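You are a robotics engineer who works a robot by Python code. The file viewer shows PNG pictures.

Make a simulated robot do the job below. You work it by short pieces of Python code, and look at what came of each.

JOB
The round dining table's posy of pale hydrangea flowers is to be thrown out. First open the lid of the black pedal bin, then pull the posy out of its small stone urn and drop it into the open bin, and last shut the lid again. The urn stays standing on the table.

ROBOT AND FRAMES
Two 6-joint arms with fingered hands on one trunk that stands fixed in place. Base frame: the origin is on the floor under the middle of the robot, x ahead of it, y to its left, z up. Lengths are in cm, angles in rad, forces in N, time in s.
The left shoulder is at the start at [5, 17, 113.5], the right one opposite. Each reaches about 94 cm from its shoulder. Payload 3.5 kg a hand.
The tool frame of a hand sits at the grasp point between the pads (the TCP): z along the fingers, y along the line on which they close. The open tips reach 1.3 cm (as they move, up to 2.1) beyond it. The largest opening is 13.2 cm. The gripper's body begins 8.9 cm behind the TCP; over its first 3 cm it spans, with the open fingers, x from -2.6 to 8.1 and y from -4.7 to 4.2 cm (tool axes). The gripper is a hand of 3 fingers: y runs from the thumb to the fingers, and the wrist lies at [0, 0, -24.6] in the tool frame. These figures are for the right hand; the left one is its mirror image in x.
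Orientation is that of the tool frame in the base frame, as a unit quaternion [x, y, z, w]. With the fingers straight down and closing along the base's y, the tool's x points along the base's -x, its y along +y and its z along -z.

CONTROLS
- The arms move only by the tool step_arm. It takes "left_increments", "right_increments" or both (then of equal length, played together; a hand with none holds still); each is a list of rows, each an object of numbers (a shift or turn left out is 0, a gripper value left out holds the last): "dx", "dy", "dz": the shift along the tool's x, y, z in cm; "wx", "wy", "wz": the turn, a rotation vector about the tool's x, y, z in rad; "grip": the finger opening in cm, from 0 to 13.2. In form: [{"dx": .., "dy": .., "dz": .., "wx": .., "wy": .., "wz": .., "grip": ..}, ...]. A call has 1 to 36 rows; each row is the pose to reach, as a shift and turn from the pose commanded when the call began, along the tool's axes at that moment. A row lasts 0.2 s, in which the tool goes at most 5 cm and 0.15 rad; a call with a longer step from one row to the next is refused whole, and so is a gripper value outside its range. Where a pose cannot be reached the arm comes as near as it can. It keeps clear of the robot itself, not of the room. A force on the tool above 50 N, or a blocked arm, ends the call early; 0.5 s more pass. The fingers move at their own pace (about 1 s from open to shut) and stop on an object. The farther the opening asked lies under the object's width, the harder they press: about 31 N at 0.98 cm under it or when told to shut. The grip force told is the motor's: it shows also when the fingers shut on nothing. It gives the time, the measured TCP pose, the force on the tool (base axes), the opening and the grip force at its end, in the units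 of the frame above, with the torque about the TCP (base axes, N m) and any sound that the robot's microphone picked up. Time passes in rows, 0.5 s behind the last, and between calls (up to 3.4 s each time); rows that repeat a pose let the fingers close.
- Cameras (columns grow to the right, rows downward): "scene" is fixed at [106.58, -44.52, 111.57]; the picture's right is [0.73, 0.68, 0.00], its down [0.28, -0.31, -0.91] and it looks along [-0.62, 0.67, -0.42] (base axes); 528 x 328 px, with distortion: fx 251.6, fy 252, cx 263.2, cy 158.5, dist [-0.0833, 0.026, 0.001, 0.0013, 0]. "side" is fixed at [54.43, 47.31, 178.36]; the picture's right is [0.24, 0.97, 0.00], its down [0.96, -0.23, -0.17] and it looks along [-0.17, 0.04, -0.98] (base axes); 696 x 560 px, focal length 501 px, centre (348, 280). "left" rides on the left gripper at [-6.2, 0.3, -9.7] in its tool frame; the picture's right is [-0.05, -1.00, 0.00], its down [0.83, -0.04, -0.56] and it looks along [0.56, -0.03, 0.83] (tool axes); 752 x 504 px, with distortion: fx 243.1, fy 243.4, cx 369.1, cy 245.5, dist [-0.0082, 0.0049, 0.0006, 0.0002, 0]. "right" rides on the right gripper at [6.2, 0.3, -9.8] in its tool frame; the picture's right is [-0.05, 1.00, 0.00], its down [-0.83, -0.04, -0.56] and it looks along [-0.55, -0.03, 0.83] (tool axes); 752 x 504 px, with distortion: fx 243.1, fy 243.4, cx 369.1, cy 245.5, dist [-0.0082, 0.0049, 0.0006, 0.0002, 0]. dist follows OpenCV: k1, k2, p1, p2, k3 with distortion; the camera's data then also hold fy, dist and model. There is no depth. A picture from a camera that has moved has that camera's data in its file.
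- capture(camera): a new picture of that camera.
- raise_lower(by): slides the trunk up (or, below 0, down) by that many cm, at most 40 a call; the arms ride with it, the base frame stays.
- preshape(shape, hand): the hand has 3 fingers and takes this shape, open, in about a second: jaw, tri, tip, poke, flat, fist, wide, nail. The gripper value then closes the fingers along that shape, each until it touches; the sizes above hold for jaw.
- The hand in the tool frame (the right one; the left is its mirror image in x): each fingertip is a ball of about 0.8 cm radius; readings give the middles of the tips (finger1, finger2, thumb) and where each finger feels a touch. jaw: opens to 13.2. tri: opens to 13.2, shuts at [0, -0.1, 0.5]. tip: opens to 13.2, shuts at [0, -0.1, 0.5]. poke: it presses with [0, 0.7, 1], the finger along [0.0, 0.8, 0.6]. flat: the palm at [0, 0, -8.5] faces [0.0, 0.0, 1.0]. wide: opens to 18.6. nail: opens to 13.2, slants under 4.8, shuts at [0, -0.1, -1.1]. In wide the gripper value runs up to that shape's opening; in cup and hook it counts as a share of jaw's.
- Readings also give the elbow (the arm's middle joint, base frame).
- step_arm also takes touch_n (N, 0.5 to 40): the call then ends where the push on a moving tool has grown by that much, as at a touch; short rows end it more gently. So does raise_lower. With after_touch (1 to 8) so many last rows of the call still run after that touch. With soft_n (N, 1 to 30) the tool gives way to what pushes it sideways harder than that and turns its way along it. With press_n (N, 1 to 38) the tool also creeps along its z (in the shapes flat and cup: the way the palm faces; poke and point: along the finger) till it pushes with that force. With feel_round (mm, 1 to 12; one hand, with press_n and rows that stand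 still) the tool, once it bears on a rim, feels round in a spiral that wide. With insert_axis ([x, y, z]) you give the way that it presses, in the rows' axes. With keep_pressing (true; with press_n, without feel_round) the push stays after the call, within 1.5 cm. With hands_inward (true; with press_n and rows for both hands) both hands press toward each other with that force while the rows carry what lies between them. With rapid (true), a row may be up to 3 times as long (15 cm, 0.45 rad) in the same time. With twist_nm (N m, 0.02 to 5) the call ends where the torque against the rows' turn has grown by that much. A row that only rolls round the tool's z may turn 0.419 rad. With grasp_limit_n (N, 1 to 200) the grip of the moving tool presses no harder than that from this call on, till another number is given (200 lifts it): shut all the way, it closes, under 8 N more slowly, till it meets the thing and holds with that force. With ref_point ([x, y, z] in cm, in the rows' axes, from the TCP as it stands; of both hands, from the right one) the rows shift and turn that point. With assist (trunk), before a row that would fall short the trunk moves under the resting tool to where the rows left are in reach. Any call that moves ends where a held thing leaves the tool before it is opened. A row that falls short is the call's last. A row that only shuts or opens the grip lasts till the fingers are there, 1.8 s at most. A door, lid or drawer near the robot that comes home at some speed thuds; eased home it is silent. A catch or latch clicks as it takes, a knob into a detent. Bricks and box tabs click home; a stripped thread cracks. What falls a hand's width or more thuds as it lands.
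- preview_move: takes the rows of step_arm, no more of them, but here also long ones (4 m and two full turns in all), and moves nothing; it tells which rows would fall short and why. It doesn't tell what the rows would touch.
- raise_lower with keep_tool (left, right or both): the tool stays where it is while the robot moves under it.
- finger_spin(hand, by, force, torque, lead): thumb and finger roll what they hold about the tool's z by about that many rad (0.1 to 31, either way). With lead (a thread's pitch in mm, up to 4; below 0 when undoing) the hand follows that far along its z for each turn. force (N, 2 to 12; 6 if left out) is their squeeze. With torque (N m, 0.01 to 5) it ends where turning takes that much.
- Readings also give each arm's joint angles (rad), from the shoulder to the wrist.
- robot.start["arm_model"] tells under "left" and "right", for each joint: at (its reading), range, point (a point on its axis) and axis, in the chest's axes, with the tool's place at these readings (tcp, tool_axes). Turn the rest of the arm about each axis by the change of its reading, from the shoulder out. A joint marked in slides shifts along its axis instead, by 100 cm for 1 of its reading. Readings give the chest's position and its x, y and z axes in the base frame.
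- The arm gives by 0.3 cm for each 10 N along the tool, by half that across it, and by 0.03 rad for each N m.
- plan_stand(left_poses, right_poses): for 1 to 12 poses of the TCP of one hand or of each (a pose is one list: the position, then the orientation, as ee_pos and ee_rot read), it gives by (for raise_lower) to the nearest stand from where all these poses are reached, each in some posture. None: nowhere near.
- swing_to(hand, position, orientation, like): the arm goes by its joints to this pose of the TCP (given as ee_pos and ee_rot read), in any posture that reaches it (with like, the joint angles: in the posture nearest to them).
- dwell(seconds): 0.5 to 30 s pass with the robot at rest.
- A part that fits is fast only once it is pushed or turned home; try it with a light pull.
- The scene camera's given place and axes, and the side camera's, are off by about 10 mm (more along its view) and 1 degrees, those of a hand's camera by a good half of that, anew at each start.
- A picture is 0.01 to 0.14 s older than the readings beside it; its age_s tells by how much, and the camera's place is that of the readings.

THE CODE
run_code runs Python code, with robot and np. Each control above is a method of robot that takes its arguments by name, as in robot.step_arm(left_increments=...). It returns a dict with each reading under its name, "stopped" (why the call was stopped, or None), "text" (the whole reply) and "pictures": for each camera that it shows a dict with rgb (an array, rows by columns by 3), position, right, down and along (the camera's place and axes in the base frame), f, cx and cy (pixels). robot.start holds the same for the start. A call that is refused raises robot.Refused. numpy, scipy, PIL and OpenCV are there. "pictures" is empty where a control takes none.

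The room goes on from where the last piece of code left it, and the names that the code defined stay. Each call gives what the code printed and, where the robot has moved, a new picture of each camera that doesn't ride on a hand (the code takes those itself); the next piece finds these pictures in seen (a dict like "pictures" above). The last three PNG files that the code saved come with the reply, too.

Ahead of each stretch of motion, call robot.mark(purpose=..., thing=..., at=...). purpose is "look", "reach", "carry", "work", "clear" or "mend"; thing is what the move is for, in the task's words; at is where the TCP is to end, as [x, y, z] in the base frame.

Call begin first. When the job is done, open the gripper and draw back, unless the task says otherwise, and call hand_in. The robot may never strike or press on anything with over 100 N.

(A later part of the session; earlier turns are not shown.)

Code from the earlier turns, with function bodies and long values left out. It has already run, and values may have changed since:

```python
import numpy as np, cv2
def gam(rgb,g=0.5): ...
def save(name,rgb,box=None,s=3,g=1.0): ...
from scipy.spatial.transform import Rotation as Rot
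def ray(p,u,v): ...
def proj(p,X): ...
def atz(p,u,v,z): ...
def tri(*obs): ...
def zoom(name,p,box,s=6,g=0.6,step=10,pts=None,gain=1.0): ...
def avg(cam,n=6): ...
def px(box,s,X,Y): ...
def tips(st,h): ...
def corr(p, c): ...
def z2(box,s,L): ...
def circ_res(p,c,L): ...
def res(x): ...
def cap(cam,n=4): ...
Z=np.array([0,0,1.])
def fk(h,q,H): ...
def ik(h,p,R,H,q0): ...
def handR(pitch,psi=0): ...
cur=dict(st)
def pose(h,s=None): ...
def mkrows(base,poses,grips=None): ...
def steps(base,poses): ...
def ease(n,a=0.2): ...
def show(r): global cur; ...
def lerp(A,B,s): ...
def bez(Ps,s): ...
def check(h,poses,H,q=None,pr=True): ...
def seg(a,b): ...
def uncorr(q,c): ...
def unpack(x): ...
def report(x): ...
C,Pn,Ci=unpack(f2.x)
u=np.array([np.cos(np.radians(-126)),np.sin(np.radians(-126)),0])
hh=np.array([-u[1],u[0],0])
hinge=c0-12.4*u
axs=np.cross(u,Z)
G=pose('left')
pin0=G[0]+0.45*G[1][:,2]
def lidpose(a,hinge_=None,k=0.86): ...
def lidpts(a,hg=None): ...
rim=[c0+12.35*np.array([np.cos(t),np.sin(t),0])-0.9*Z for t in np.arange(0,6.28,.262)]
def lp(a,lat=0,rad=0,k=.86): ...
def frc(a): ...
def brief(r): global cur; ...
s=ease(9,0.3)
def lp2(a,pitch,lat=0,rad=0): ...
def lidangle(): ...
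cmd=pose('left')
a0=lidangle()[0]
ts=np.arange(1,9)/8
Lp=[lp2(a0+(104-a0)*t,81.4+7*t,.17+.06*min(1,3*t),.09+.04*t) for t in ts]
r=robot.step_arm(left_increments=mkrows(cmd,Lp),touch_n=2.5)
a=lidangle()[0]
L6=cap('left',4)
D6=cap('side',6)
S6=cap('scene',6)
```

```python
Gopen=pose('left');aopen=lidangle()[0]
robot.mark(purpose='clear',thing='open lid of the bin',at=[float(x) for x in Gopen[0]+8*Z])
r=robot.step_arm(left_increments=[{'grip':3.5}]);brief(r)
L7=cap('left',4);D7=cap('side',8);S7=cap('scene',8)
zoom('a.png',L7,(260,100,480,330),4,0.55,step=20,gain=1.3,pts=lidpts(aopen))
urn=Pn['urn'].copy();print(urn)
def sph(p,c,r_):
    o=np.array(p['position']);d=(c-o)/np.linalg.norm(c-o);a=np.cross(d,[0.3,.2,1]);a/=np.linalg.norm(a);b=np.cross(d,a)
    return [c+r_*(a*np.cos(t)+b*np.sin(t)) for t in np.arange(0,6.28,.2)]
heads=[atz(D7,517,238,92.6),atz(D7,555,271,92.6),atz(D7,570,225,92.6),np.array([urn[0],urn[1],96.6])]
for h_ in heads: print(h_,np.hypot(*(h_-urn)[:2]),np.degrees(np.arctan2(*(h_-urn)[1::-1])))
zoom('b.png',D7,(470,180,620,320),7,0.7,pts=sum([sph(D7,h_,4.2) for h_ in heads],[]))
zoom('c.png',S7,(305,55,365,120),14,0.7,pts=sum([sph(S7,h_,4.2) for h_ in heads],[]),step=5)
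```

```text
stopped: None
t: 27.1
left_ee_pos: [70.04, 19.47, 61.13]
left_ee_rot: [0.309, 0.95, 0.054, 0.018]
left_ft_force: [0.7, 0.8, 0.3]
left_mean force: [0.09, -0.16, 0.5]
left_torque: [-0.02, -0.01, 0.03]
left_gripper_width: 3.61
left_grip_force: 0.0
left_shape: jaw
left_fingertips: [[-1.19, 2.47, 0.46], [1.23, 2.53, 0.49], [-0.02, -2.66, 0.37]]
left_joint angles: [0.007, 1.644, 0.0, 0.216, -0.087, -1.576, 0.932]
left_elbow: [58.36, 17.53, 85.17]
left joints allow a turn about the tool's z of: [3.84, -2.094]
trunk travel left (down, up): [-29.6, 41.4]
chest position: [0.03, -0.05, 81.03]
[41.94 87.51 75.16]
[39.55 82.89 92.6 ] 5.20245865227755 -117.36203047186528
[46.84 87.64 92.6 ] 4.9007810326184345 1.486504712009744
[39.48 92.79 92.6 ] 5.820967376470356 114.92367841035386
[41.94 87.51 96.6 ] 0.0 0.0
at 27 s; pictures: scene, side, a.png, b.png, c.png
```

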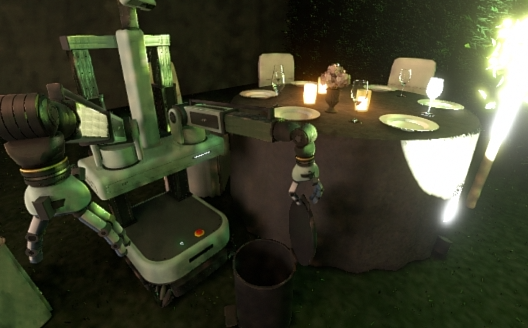

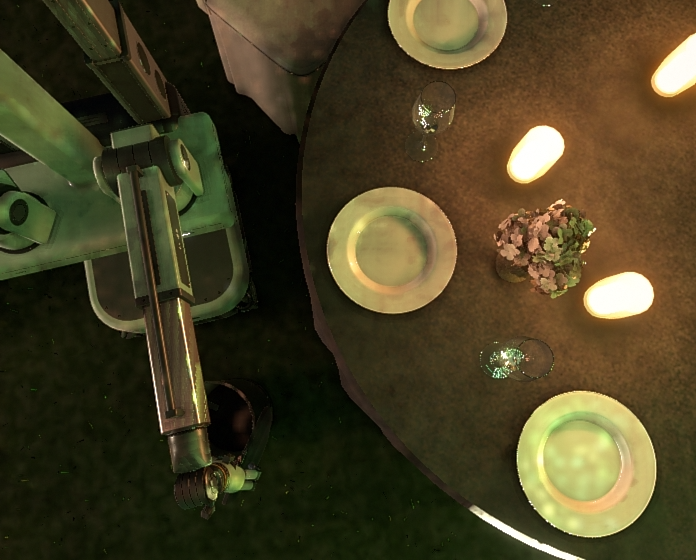

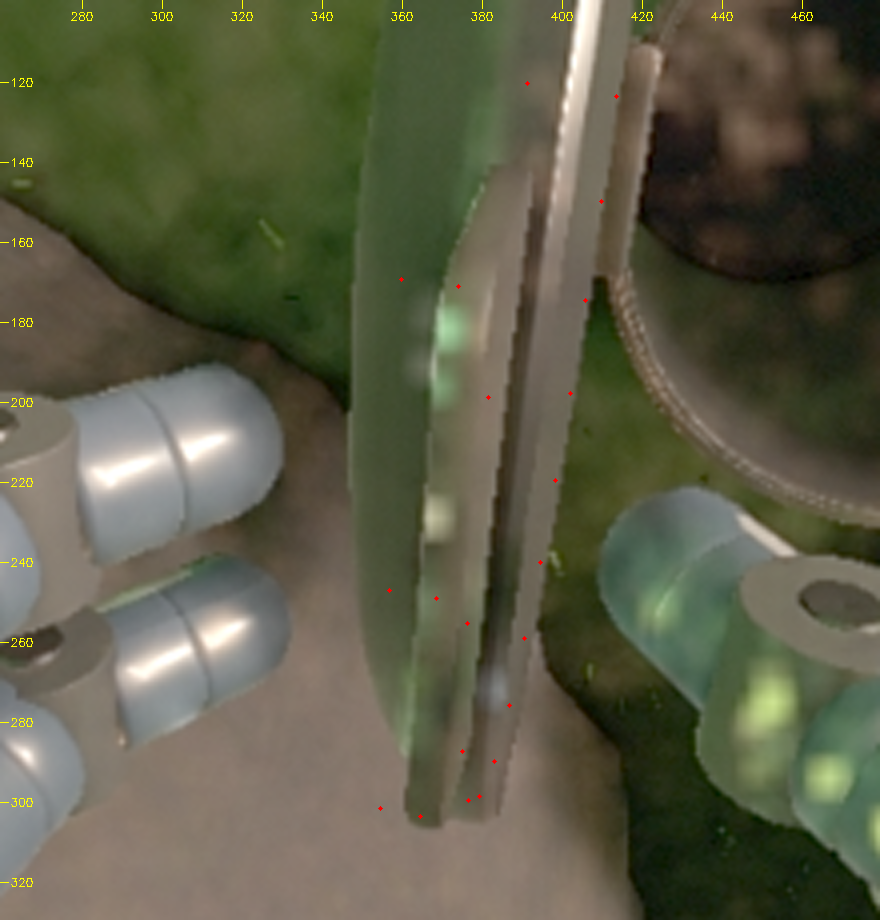

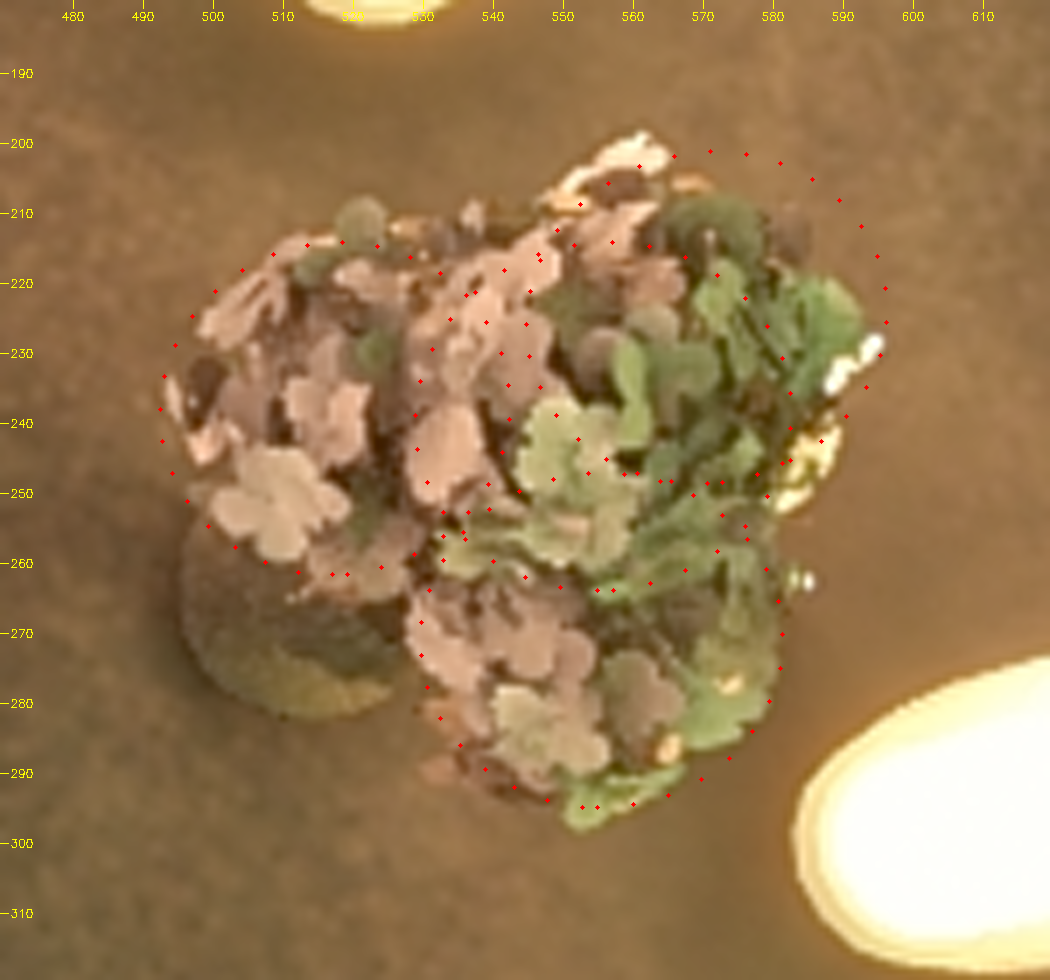

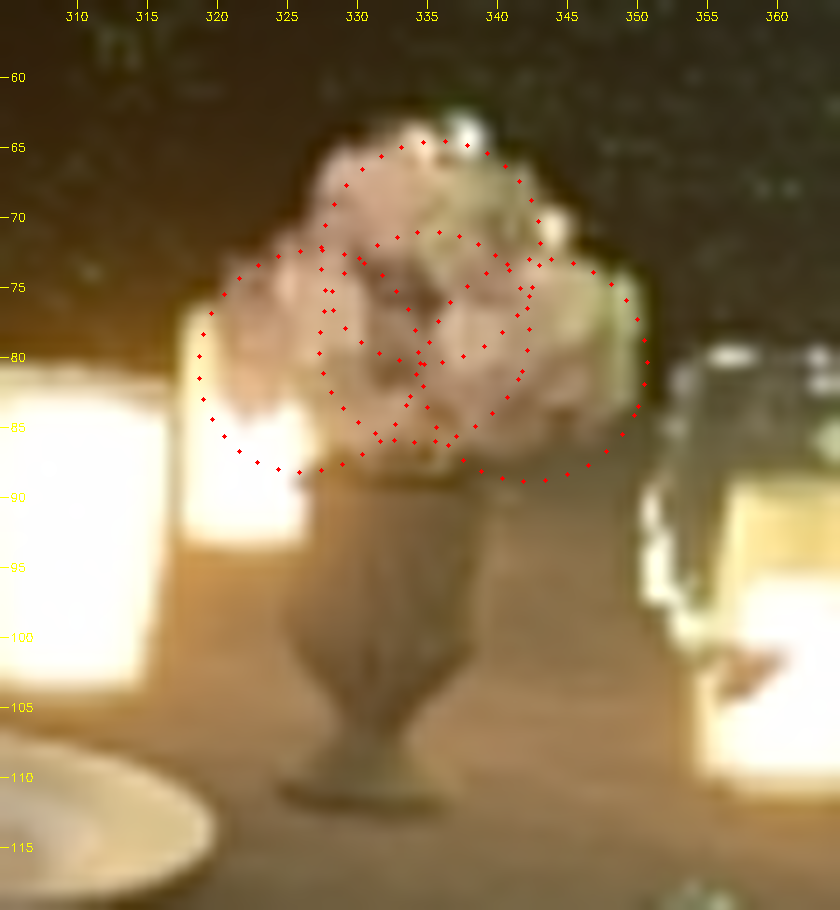

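```python
def handAz(az,pitch,roll=0):
    az,pitch=np.radians([az,pitch])
    z=np.array([np.cos(az)*np.cos(pitch),np.sin(az)*np.cos(pitch),-np.sin(pitch)]);y=np.array([-np.sin(az),np.cos(az),0])
    return np.stack([np.cross(y,z),y,z],1)@Rot.from_rotvec([0,0,np.radians(roll)]).as_matrix()
def arcpath(fn,n,a=0.2,wrot=20):
    # fn(t)->(p,R); resample by length, with easing
    ts=np.linspace(0,1,400);Ps=[fn(t) for t in ts]
    d=[np.hypot(np.linalg.norm(b[0]-a_[0]),wrot*Rot.from_matrix(a_[1].T@b[1]).magnitude()) for a_,b in zip(Ps[:-1],Ps[1:])]
    c=np.r_[0,np.cumsum(d)];tt=np.interp(ease(n,a)*c[-1],c,ts)
    return [fn(t) for t in tt],tt
def sm(t,a=0,b=1):
    x=np.clip((t-a)/(b-a),0,1);return x*x*(3-2*x)
Rg=handAz(62,25);fw=np.array([np.cos(np.radians(62)),np.sin(np.radians(62)),0])
gp=np.array([urn[0],urn[1],97.4])-1.4*fw
SO=(gp-11*Rg[:,2],Rg);A=pose('left')
fn=lambda t:(bez([A[0],[68,19,88],[52,46,106],SO[0]],t),lerp(A,SO,sm(t,.04,.95))[1])
Lp,tt=arcpath(fn,25);print(steps(A,Lp))
check('left',Lp,81.03)
rows=mkrows(A,Lp,[3.5+(13.2-3.5)*sm(t,.15,.7) for t in tt])
print(robot.preview_move(left_increments=rows)['text'])
```

```text
(np.float64(4.463552256184642), 0.13700324109379514)
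[69.98 19.46 61.85] wrist [68.32 17.22 86.29] [ 0.    1.65  0.    0.21 -0.09 -1.58  0.93] 0.42
[69.78 19.52 63.92] wrist [68.11 17.27 88.36] [ 0.    1.69  0.    0.21 -0.09 -1.62  0.93] 0.39
[69.34 19.83 67.11] wrist [67.55 17.55 91.54] [ 0.01  1.74  0.    0.21 -0.09 -1.66  0.93] 0.34
[68.6  20.59 70.97] wrist [66.24 18.15 95.33] [ 0.02  1.8   0.    0.21 -0.1  -1.7   0.94] 0.31
[67.61 21.83 74.92] wrist [64.17 19.06 99.12] [ 0.03  1.87  0.    0.2  -0.11 -1.72  0.98] 0.29
[66.45 23.44 78.52] wrist [ 61.64  20.13 102.42] [ 0.06  1.93  0.    0.19 -0.12 -1.72  1.03] 0.28
[65.18 25.3  81.75] wrist [ 58.89  21.25 105.19] [ 0.08  1.99  0.    0.17 -0.15 -1.72  1.09] 0.29
[63.84 27.38 84.66] wrist [ 56.06  22.4  107.46] [ 0.11  2.05  0.    0.16 -0.17 -1.7   1.16] 0.31
[62.42 29.65 87.28] wrist [ 53.26  23.54 109.28] [ 0.13  2.1   0.    0.14 -0.2  -1.67  1.23] 0.31
[60.95 32.07 89.65] wrist [ 50.56  24.69 110.69] [ 0.17  2.14  0.    0.13 -0.23 -1.64  1.3 ] 0.27
[59.41 34.64 91.79] wrist [ 48.03  25.89 111.77] [ 0.2   2.18  0.    0.11 -0.26 -1.61  1.36] 0.23
[57.83 37.36 93.73] wrist [ 45.69  27.16 112.54] [ 0.24  2.22  0.    0.1  -0.29 -1.57  1.43] 0.19
[56.19 40.22 95.48] wrist [ 43.56  28.55 113.08] [ 0.29  2.24  0.    0.09 -0.31 -1.53  1.5 ] 0.16
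[54.49 43.22 97.04] wrist [ 41.64  30.11 113.42] [ 0.34  2.27  0.    0.08 -0.33 -1.48  1.56] 0.14
[52.74 46.38 98.42] wrist [ 39.9   31.89 113.61] [ 0.4   2.28  0.    0.08 -0.35 -1.43  1.62] 0.13
[50.93 49.68 99.62] wrist [ 38.31  33.93 113.68] [ 0.47  2.29  0.    0.07 -0.35 -1.38  1.67] 0.12
[ 49.06  53.14 100.64] wrist [ 36.81  36.26 113.67] [ 0.55  2.29  0.    0.07 -0.35 -1.33  1.71] 0.12
[ 47.13  56.76 101.45] wrist [ 35.34  38.91 113.6 ] [ 0.63  2.29  0.    0.07 -0.33 -1.28  1.74] 0.12
[ 45.15  60.54 102.06] wrist [ 33.84  41.91 113.48] [ 0.71  2.28  0.    0.08 -0.29 -1.22  1.75] 0.13
[ 43.13  64.45 102.44] wrist [ 32.24  45.25 113.31] [ 0.8   2.26  0.    0.09 -0.24 -1.17  1.75] 0.15
[ 41.1   68.43 102.59] wrist [ 30.52  48.87 113.12] [ 0.9   2.24  0.    0.1  -0.18 -1.12  1.72] 0.17
[ 39.27  72.07 102.52] wrist [ 28.8   52.39 112.92] [ 0.98  2.21  0.    0.11 -0.1  -1.08  1.66] 0.2
[ 37.83  74.97 102.32] wrist [ 27.36  55.28 112.71] [ 1.04  2.19  0.    0.12 -0.04 -1.06  1.61] 0.22
[ 36.91  76.83 102.13] wrist [ 26.45  57.15 112.52] [ 1.08  2.18  0.    0.13 -0.   -1.04  1.57] 0.23
[ 36.6   77.47 102.05] wrist [ 26.13  57.79 112.45] [ 1.09  2.17  0.    0.14  0.01 -1.04  1.56] 0.24
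every row is in reach
left fingertips at the last pose, as now bent (base frame): [[35.0, 80.1, 102.6], [34.5, 79.1, 100.4], [39.3, 77.1, 101.6]]
at 27 s; pictures: scene, side
```

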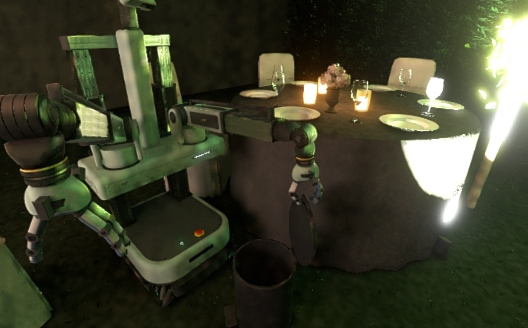

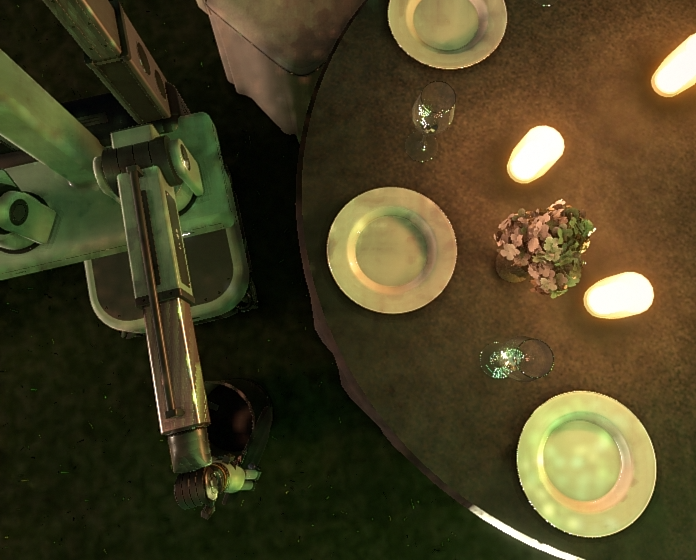

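```python
robot.mark(purpose='reach',thing='posy of pale hydrangea flowers',at=[float(x) for x in gp])
r=robot.step_arm(left_increments=rows);brief(r)
L8=cap('left',6);D8=cap('side',6);S8=cap('scene',6)
heads=[urn*[1,1,0]+[4.8*np.cos(np.radians(a)),4.8*np.sin(np.radians(a)),93.2] for a in (-118,2,118)]+[np.array([urn[0],urn[1],97.0])]
TL=tips(cur,'left')
zoom('a.png',L8,(130,0,630,400),3,0.9,step=20,pts=sum([sph(L8,h_,4.1) for h_ in heads],[])+list(TL)+[heads[3]])
zoom('b.png',D8,(400,150,640,340),5,0.7,pts=list(TL)+[heads[3]])
zoom('c.png',S8,(270,30,380,120),9,0.7,pts=list(TL)+[heads[3]])
```

```text
stopped: None
t: 32.9
left_ee_pos: [36.46, 77.91, 101.75]
left_ee_rot: [-0.434, 0.725, 0.275, 0.459]
left_ft_force: [0.8, 0.8, 0.8]
left_torque: [-0.02, -0.02, 0.01]
left_gripper_width: 13.19
left_grip_force: 0.2
left_shape: jaw
left_fingertips: [[-1.16, 7.43, 0.5], [1.25, 7.42, 0.54], [0.02, -7.49, 0.4]]
left_joint angles: [1.1, 2.164, 0.0, 0.14, 0.021, -1.035, 1.552]
left_elbow: [22.45, 50.96, 106.88]
left joints allow a turn about the tool's z of: [4.538, -1.396]
trunk travel left (down, up): [-29.6, 41.4]
chest position: [-0.01, -0.03, 81.11]
at 33 s; pictures: scene, side, a.png, b.png, c.png
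```

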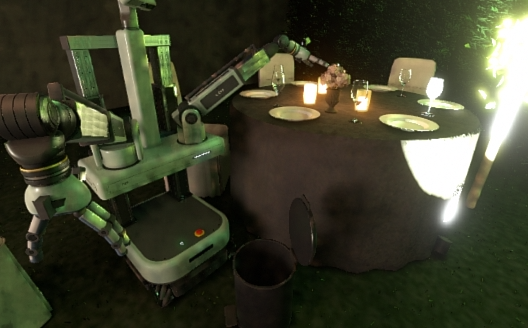

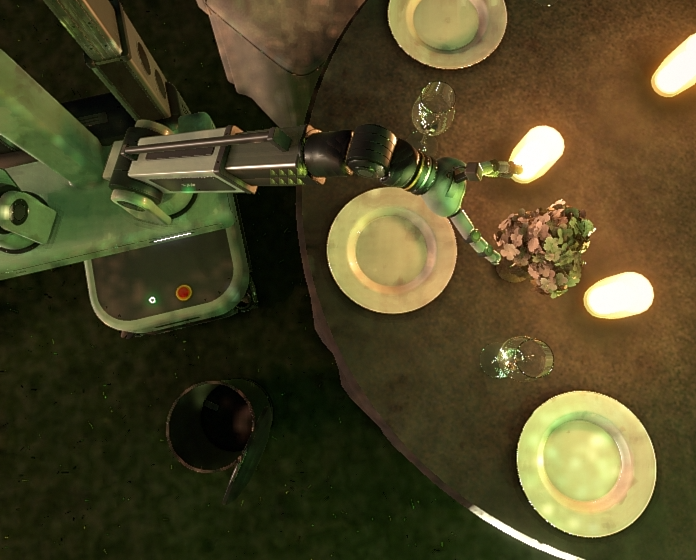

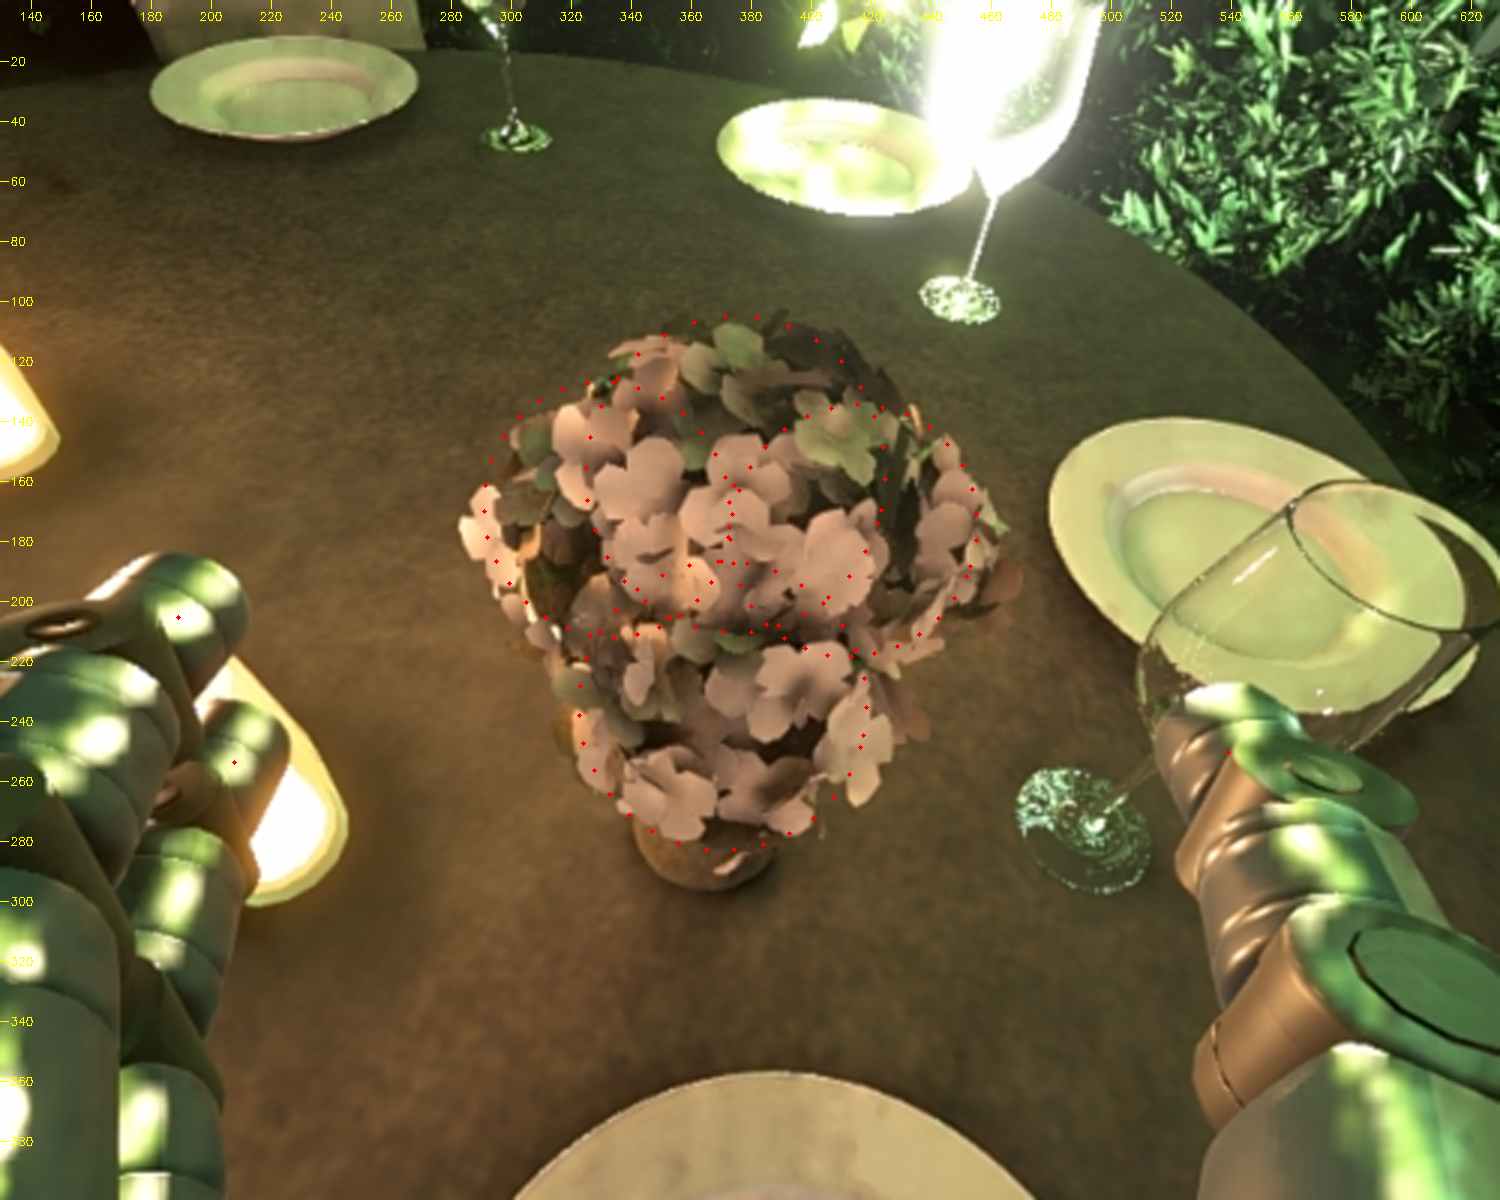

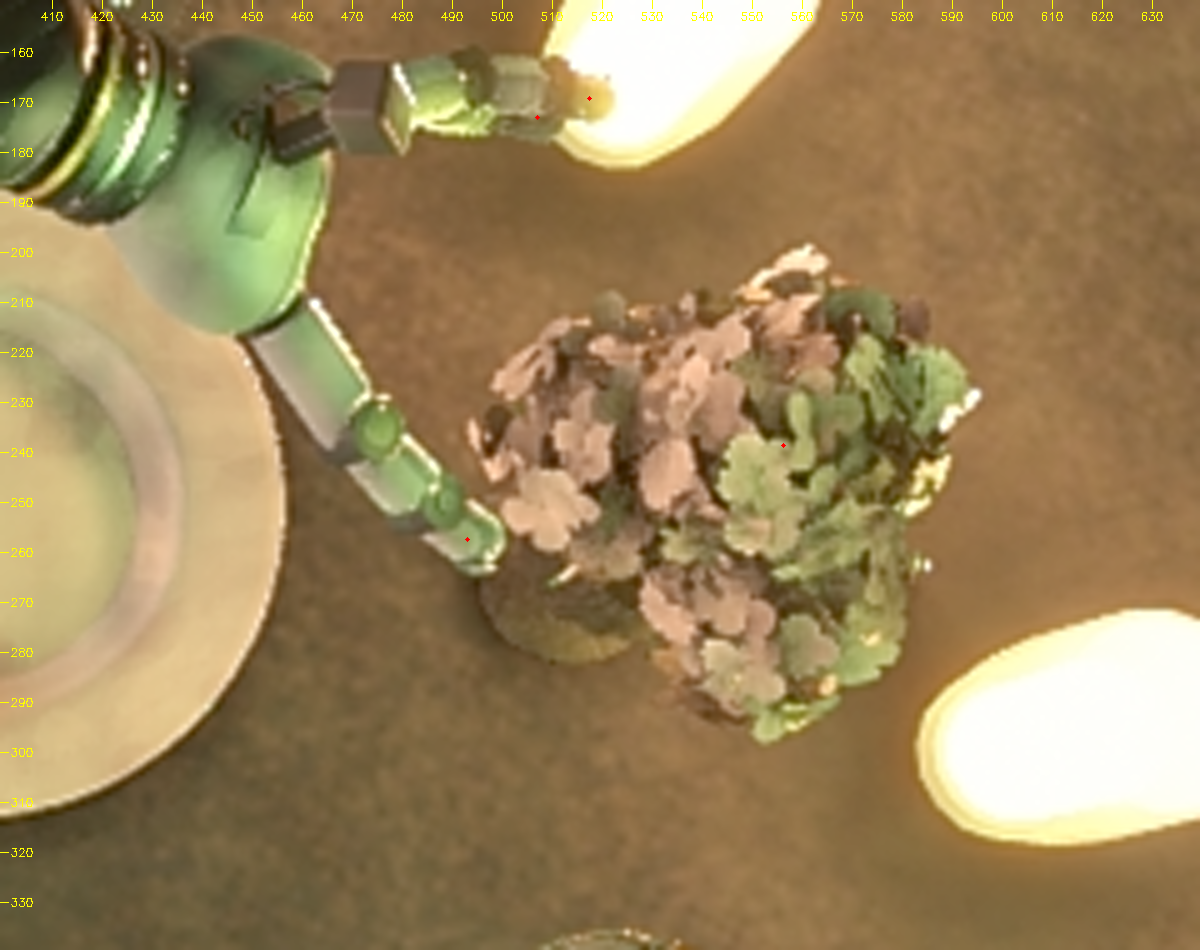

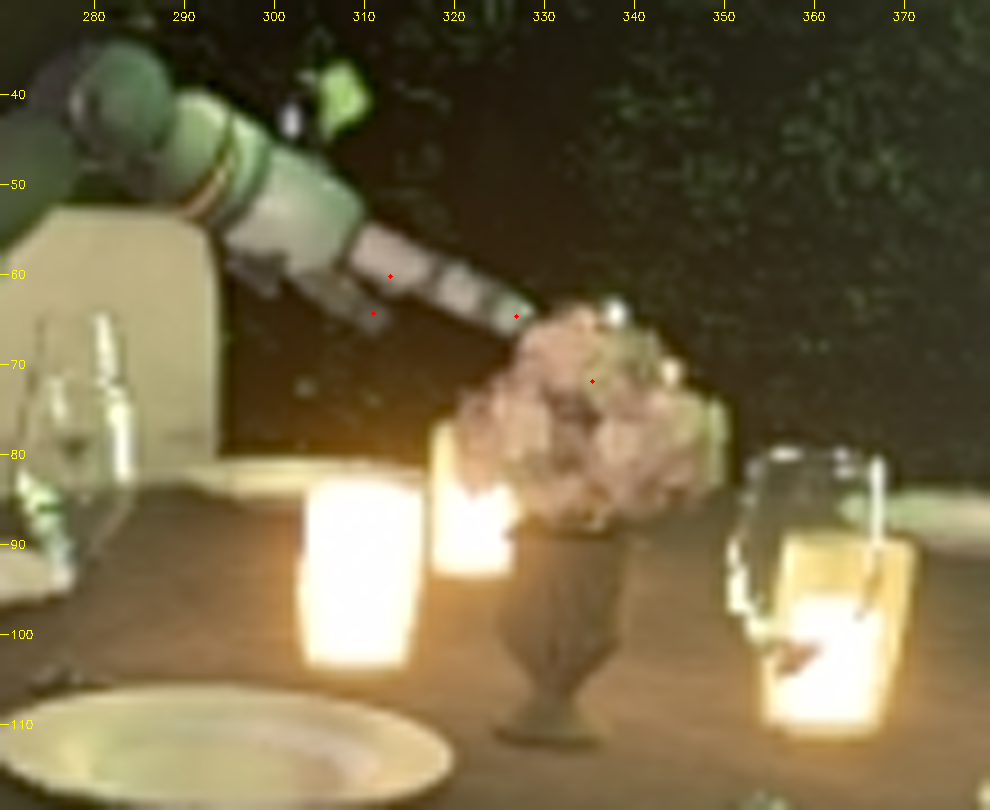

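```python
A=pose('left');gp=np.array([urn[0],urn[1],97.3])-1.2*fw
GP=(gp,Rg);Lp=[lerp(A,GP,t) for t in ease(8,.35)]
r=robot.step_arm(left_increments=mkrows(A,Lp+[Lp[-1]]));brief(r)
L9=cap('left',4);D9=cap('side',4);S9=cap('scene',6)
TL=tips(cur,'left');print(TL)
zoom('a.png',L9,(80,0,680,504),2,0.9,step=20,pts=sum([sph(L9,h_,4.1) for h_ in heads],[])+list(TL)+[heads[3]])
zoom('b.png',D9,(440,150,640,340),5,0.7,pts=list(TL)+[heads[3]])
zoom('c.png',S9,(280,30,380,120),9,0.7,pts=list(TL)+[heads[3]])
```

```text
stopped: None
t: 34.9
left_ee_pos: [41.55, 86.48, 97.34]
left_ee_rot: [-0.437, 0.722, 0.277, 0.46]
left_ft_force: [0.2, 0.2, 0.1]
left_torque: [0.01, 0.0, 0.01]
left_gripper_width: 13.19
left_grip_force: 0.0
left_shape: jaw
left_fingertips: [[-1.16, 7.43, 0.5], [1.25, 7.42, 0.54], [0.02, -7.49, 0.4]]
left_joint angles: [1.087, 2.014, 0.0, 0.202, 0.0, -0.88, 1.573]
left_elbow: [26.75, 58.65, 103.36]
left joints allow a turn about the tool's z of: [4.538, -1.396]
trunk travel left (down, up): [-29.6, 41.4]
chest position: [-0.0, -0.02, 81.11]
[[35.41 90.77 98.16]
 [34.96 89.89 95.96]
 [48.35 83.31 97.17]]
at 35 s; pictures: scene, side, a.png, b.png, c.png
```

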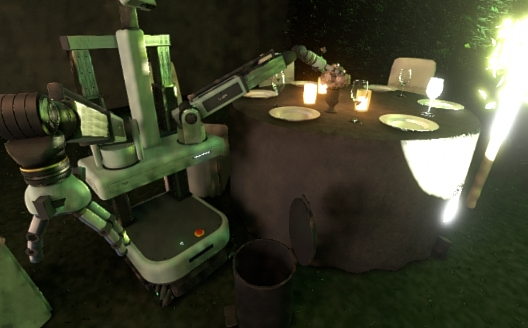

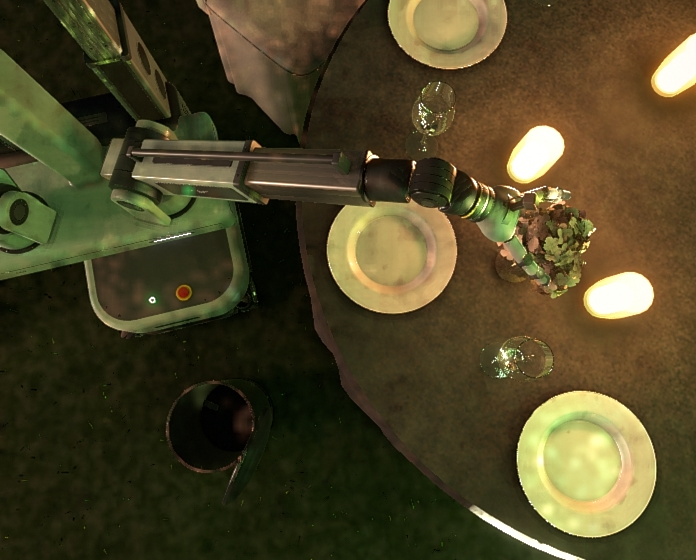

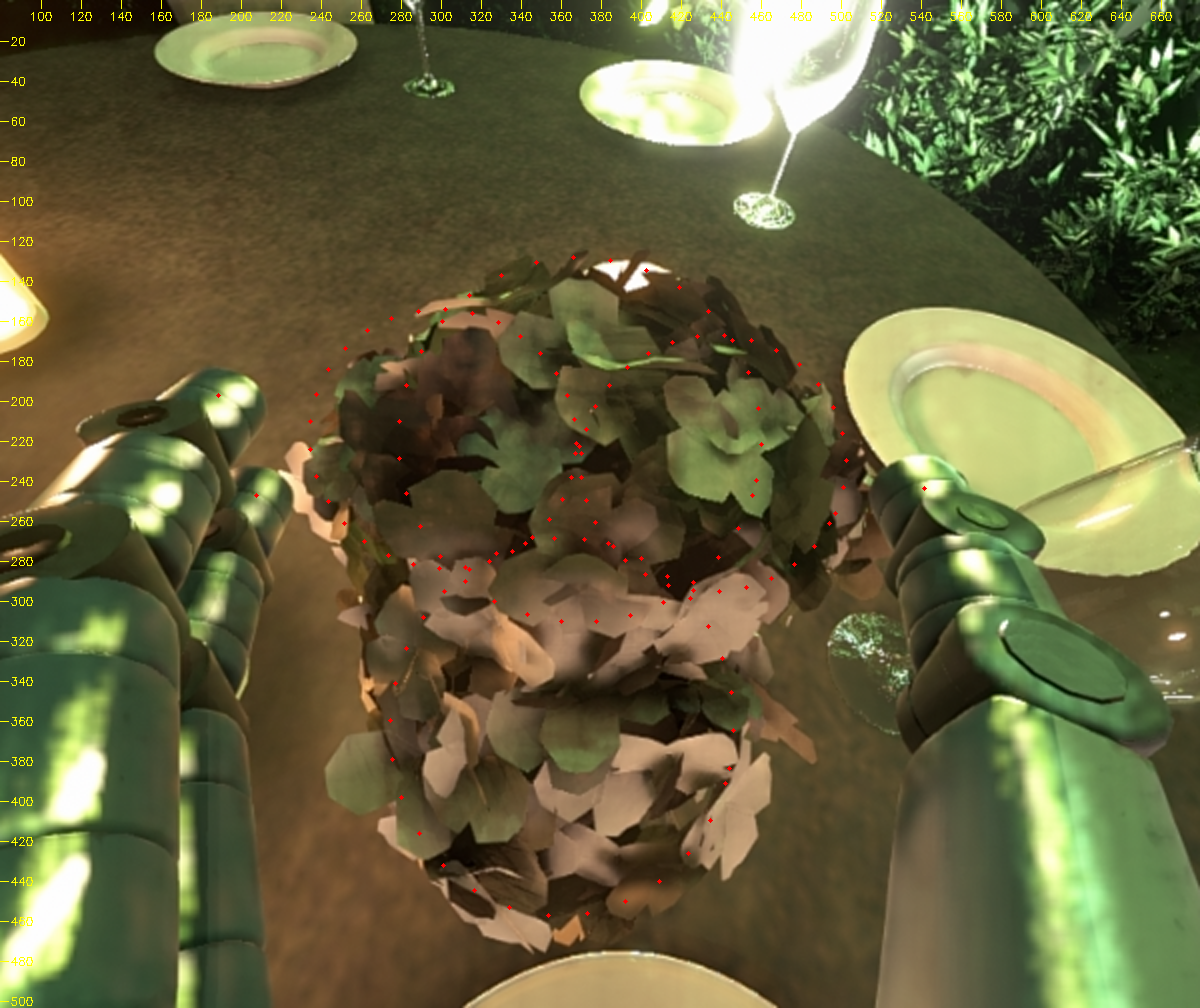

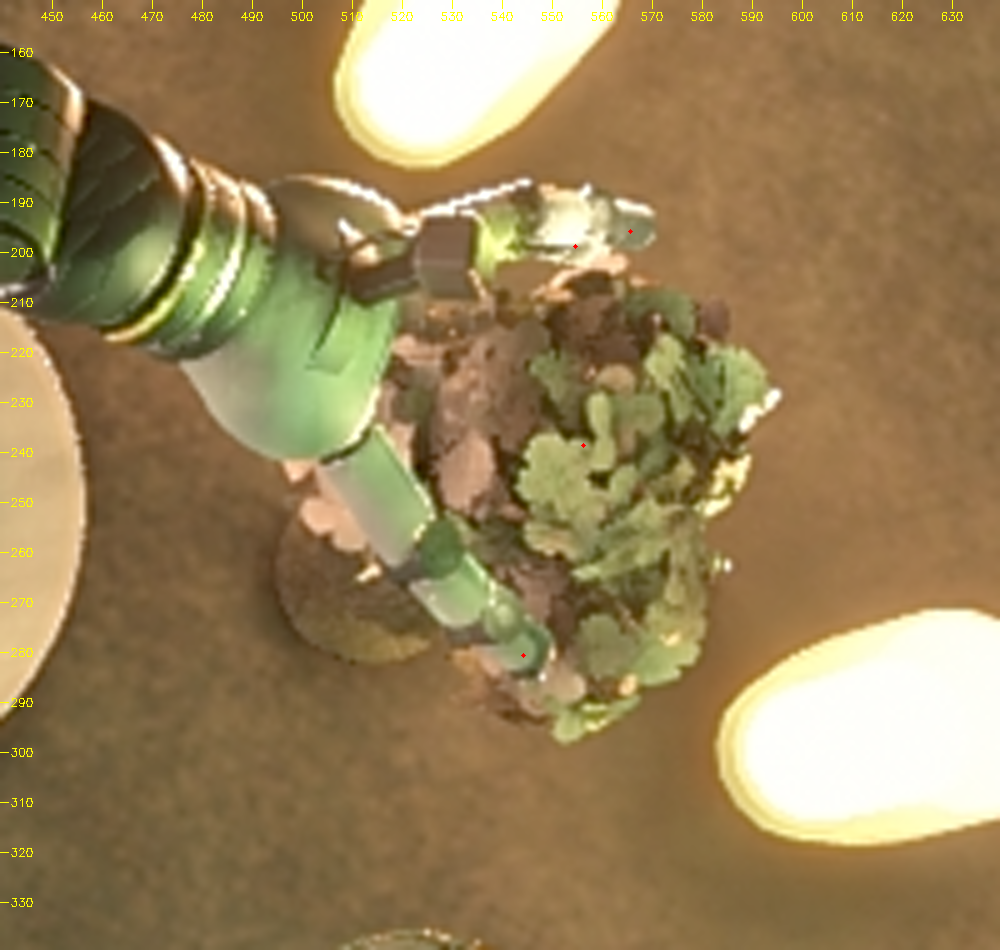

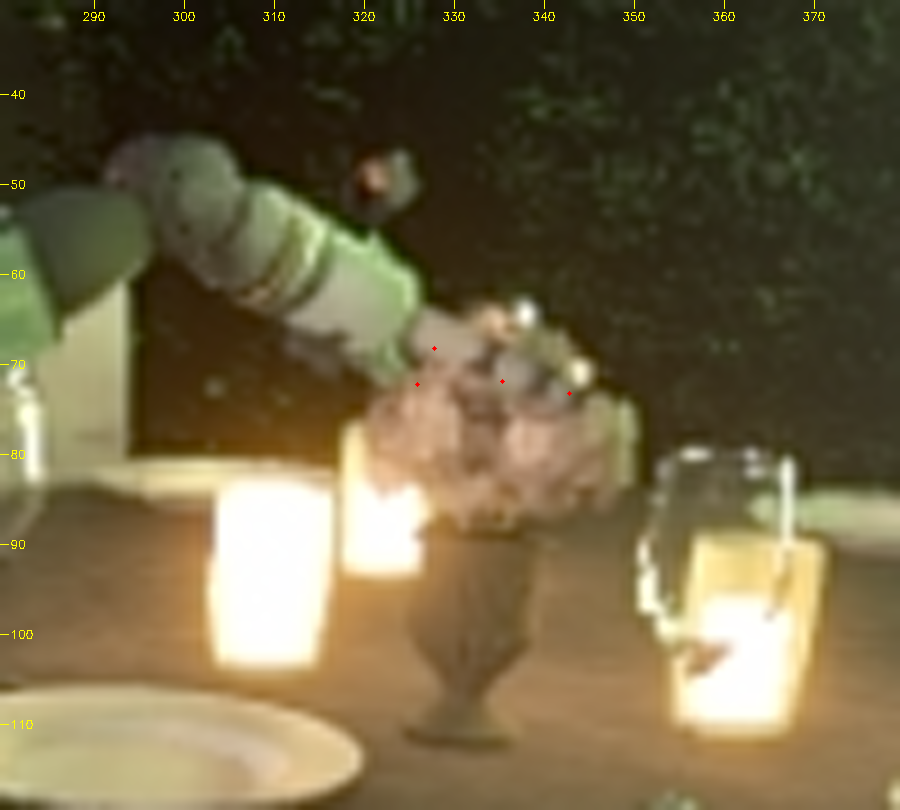

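```python
robot.mark(purpose='work',thing='pull the posy out of its stone urn',at=[float(x) for x in gp+12*Z])
r=robot.step_arm(left_increments=[{'grip':0.0}],grasp_limit_n=7.5);brief(r)
L10=cap('left',4);D10=cap('side',4);S10=cap('scene',6)
TL=tips(cur,'left');print(TL)
p,R=pose('left')
if 'left_touch' in r:
    for t_,c_ in zip(r['left_touch'],r['left_fingertips']):
        if t_ is not None and len(t_): print(p+R@np.array(t_),'normal',R@(np.array(t_)-c_))
zoom('a.png',L10,(80,0,680,504),2,0.9,step=20,pts=sum([sph(L10,h_,4.1) for h_ in heads],[])+list(TL)+[heads[3]])
zoom('b.png',D10,(440,150,640,340),5,0.7,pts=list(TL)+[heads[3]])
zoom('c.png',S10,(280,30,380,120),9,0.7,pts=list(TL)+[heads[3]])
```

```text
stopped: None
t: 37.4
left_ee_pos: [41.55, 86.48, 97.34]
left_ee_rot: [-0.437, 0.722, 0.277, 0.46]
left_ft_force: [-0.1, 0.7, 1.2]
left_mean force: [0.03, -0.05, 0.22]
left_torque: [0.02, -0.02, -0.02]
left_gripper_width: 8.12
left_grip_force: 5.1
left_shape: jaw
left_fingertips: [[-1.23, 4.19, 0.51], [1.17, 5.09, 0.54], [0.06, -5.62, 0.38]]
left_touch: [[-0.88, 3.55, 0.57], -, [-0.19, -4.88, 0.08]]
left_joint angles: [1.087, 2.014, 0.0, 0.202, 0.0, -0.878, 1.573]
left_elbow: [26.75, 58.65, 103.36]
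left joints allow a turn about the tool's z of: [4.538, -1.396]
trunk travel left (down, up): [-29.6, 41.4]
chest position: [-0.01, -0.03, 81.11]
[[38.3  89.3  98.23]
 [37.04 88.84 96.04]
 [46.67 84.15 97.14]]
[38.82 88.92 97.89] normal [ 0.52 -0.38 -0.34]
[45.94 84.35 97.49] normal [-0.73  0.2   0.35]
at 37 s; pictures: scene, side, a.png, b.png, c.png
```

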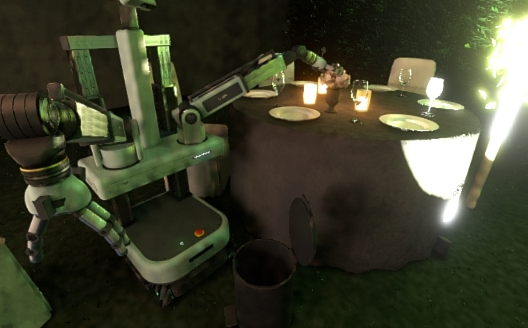

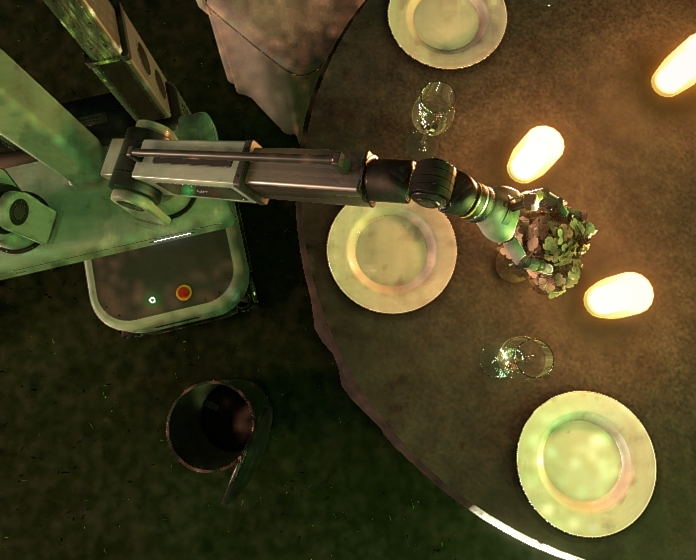

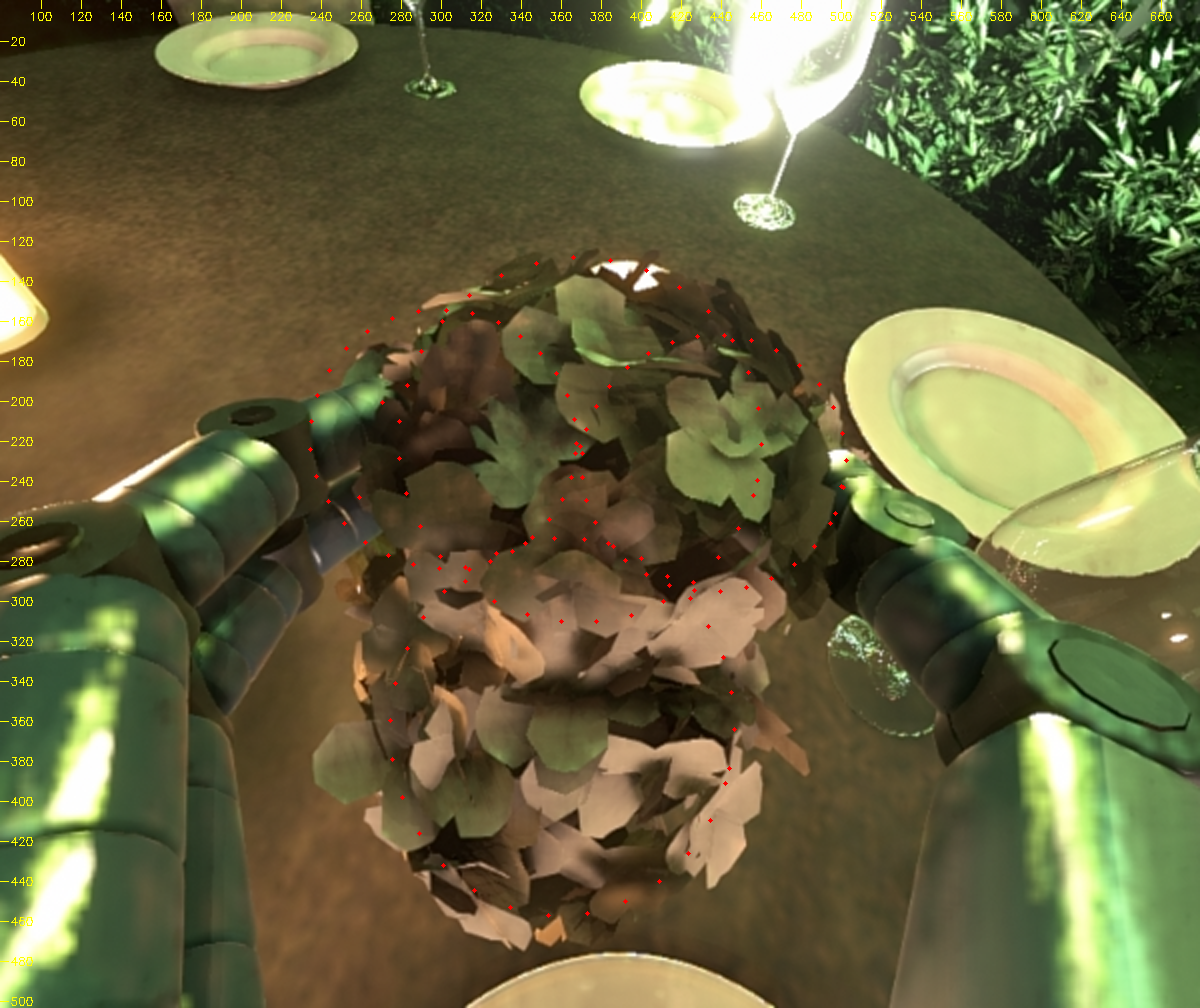

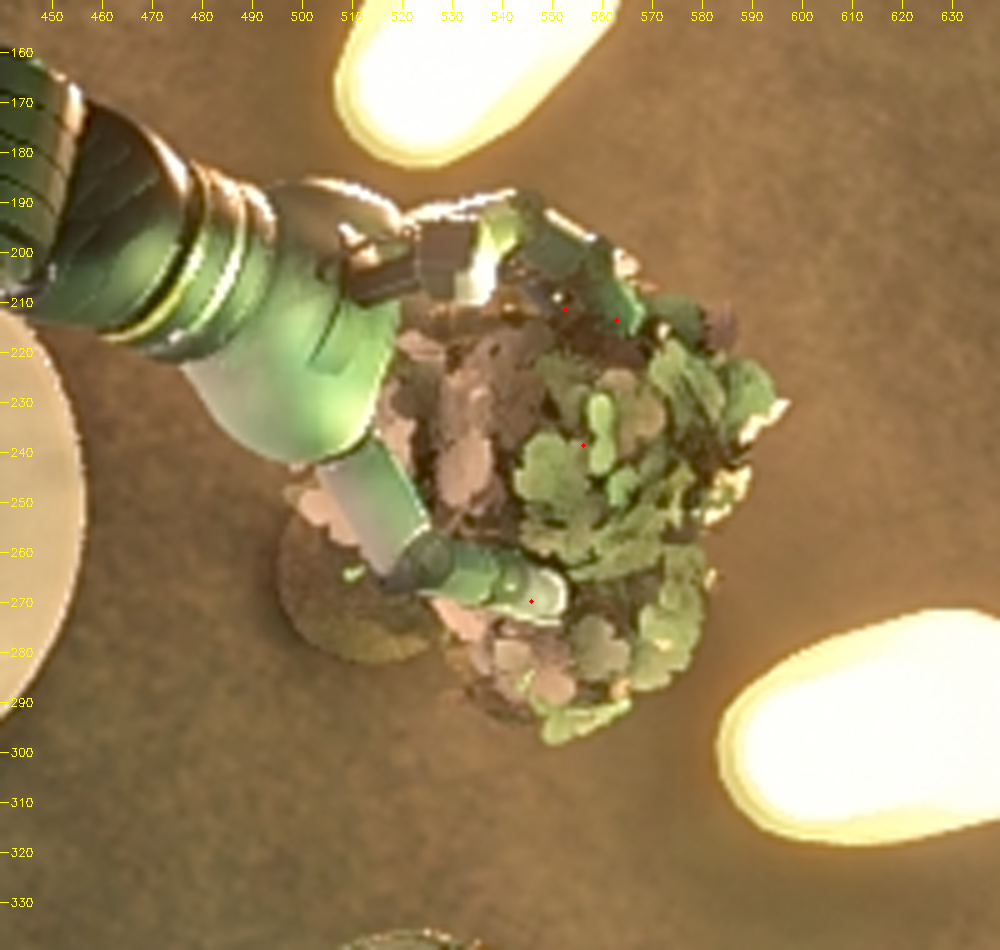

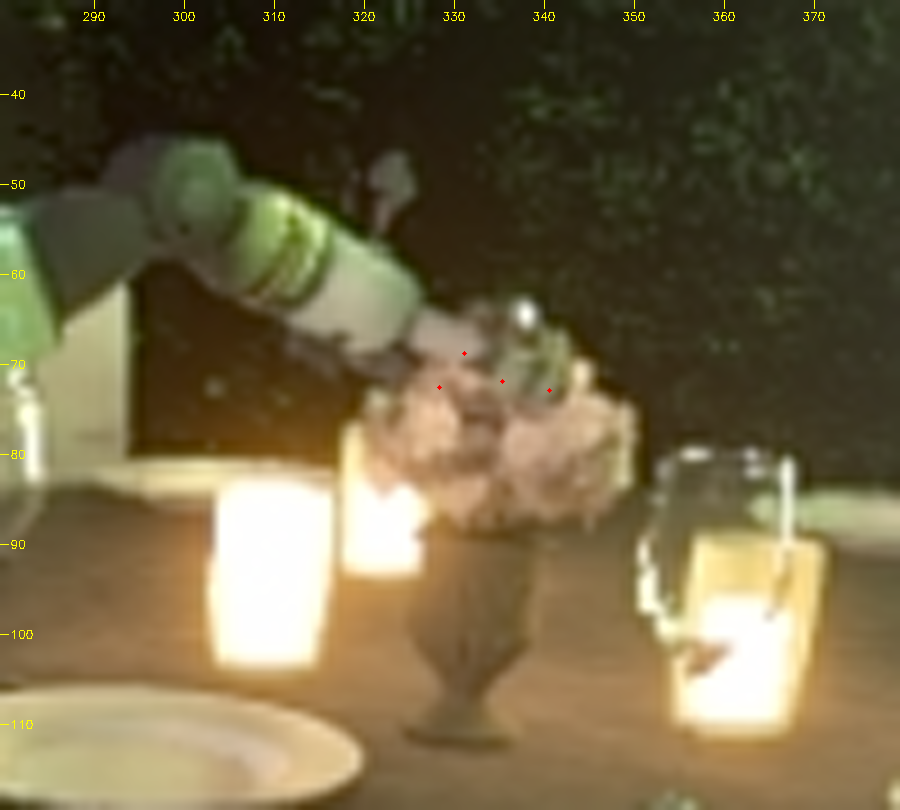

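```python
rows=mkrows(GP,[GP,GP]+[(gp+2.5*t*Z,Rg) for t in ease(5,.4)]+[(gp+2.5*Z,Rg)]*2,[0.0]*9)
r=robot.step_arm(left_increments=rows,grasp_limit_n=16);brief(r);cmd=(gp+2.5*Z,Rg)
L11=cap('left',4);D11=cap('side',4);S11=cap('scene',6)
TL=tips(cur,'left');print(TL)
zoom('a.png',L11,(80,0,680,504),2,0.9,step=20)
zoom('b.png',D11,(440,150,640,340),5,0.7,pts=list(TL))
zoom('c.png',S11,(280,30,380,120),9,0.7,pts=list(TL)+[urn])
```

```text
stopped: None
t: 39.4
left_ee_pos: [41.55, 86.57, 99.66]
left_ee_rot: [-0.438, 0.722, 0.277, 0.458]
left_ft_force: [0.3, -0.6, -2.2]
left_mean force: [-0.78, -0.62, -1.67]
left_torque: [-0.06, 0.07, 0.03]
left_gripper_width: 7.48
left_grip_force: 15.6
left_shape: jaw
left_fingertips: [[-1.18, 4.31, 0.58], [1.2, 4.53, 0.47], [-0.03, -5.0, 0.31]]
left_touch: [[-1.0, 3.82, 0.67], [1.41, 4.42, 1.08], [-0.12, -4.51, 0.2]]
left_joint angles: [1.087, 2.049, 0.0, 0.215, 0.0, -0.918, 1.573]
left_elbow: [27.14, 58.87, 105.93]
left joints allow a turn about the tool's z of: [4.538, -1.396]
trunk travel left (down, up): [-29.6, 41.4]
chest position: [-0.0, -0.02, 81.11]
[[ 38.2   89.48 100.47]
 [ 37.5   88.59  98.37]
 [ 46.12  84.52  99.56]]
at 39 s; pictures: scene, side, a.png, b.png, c.png
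```

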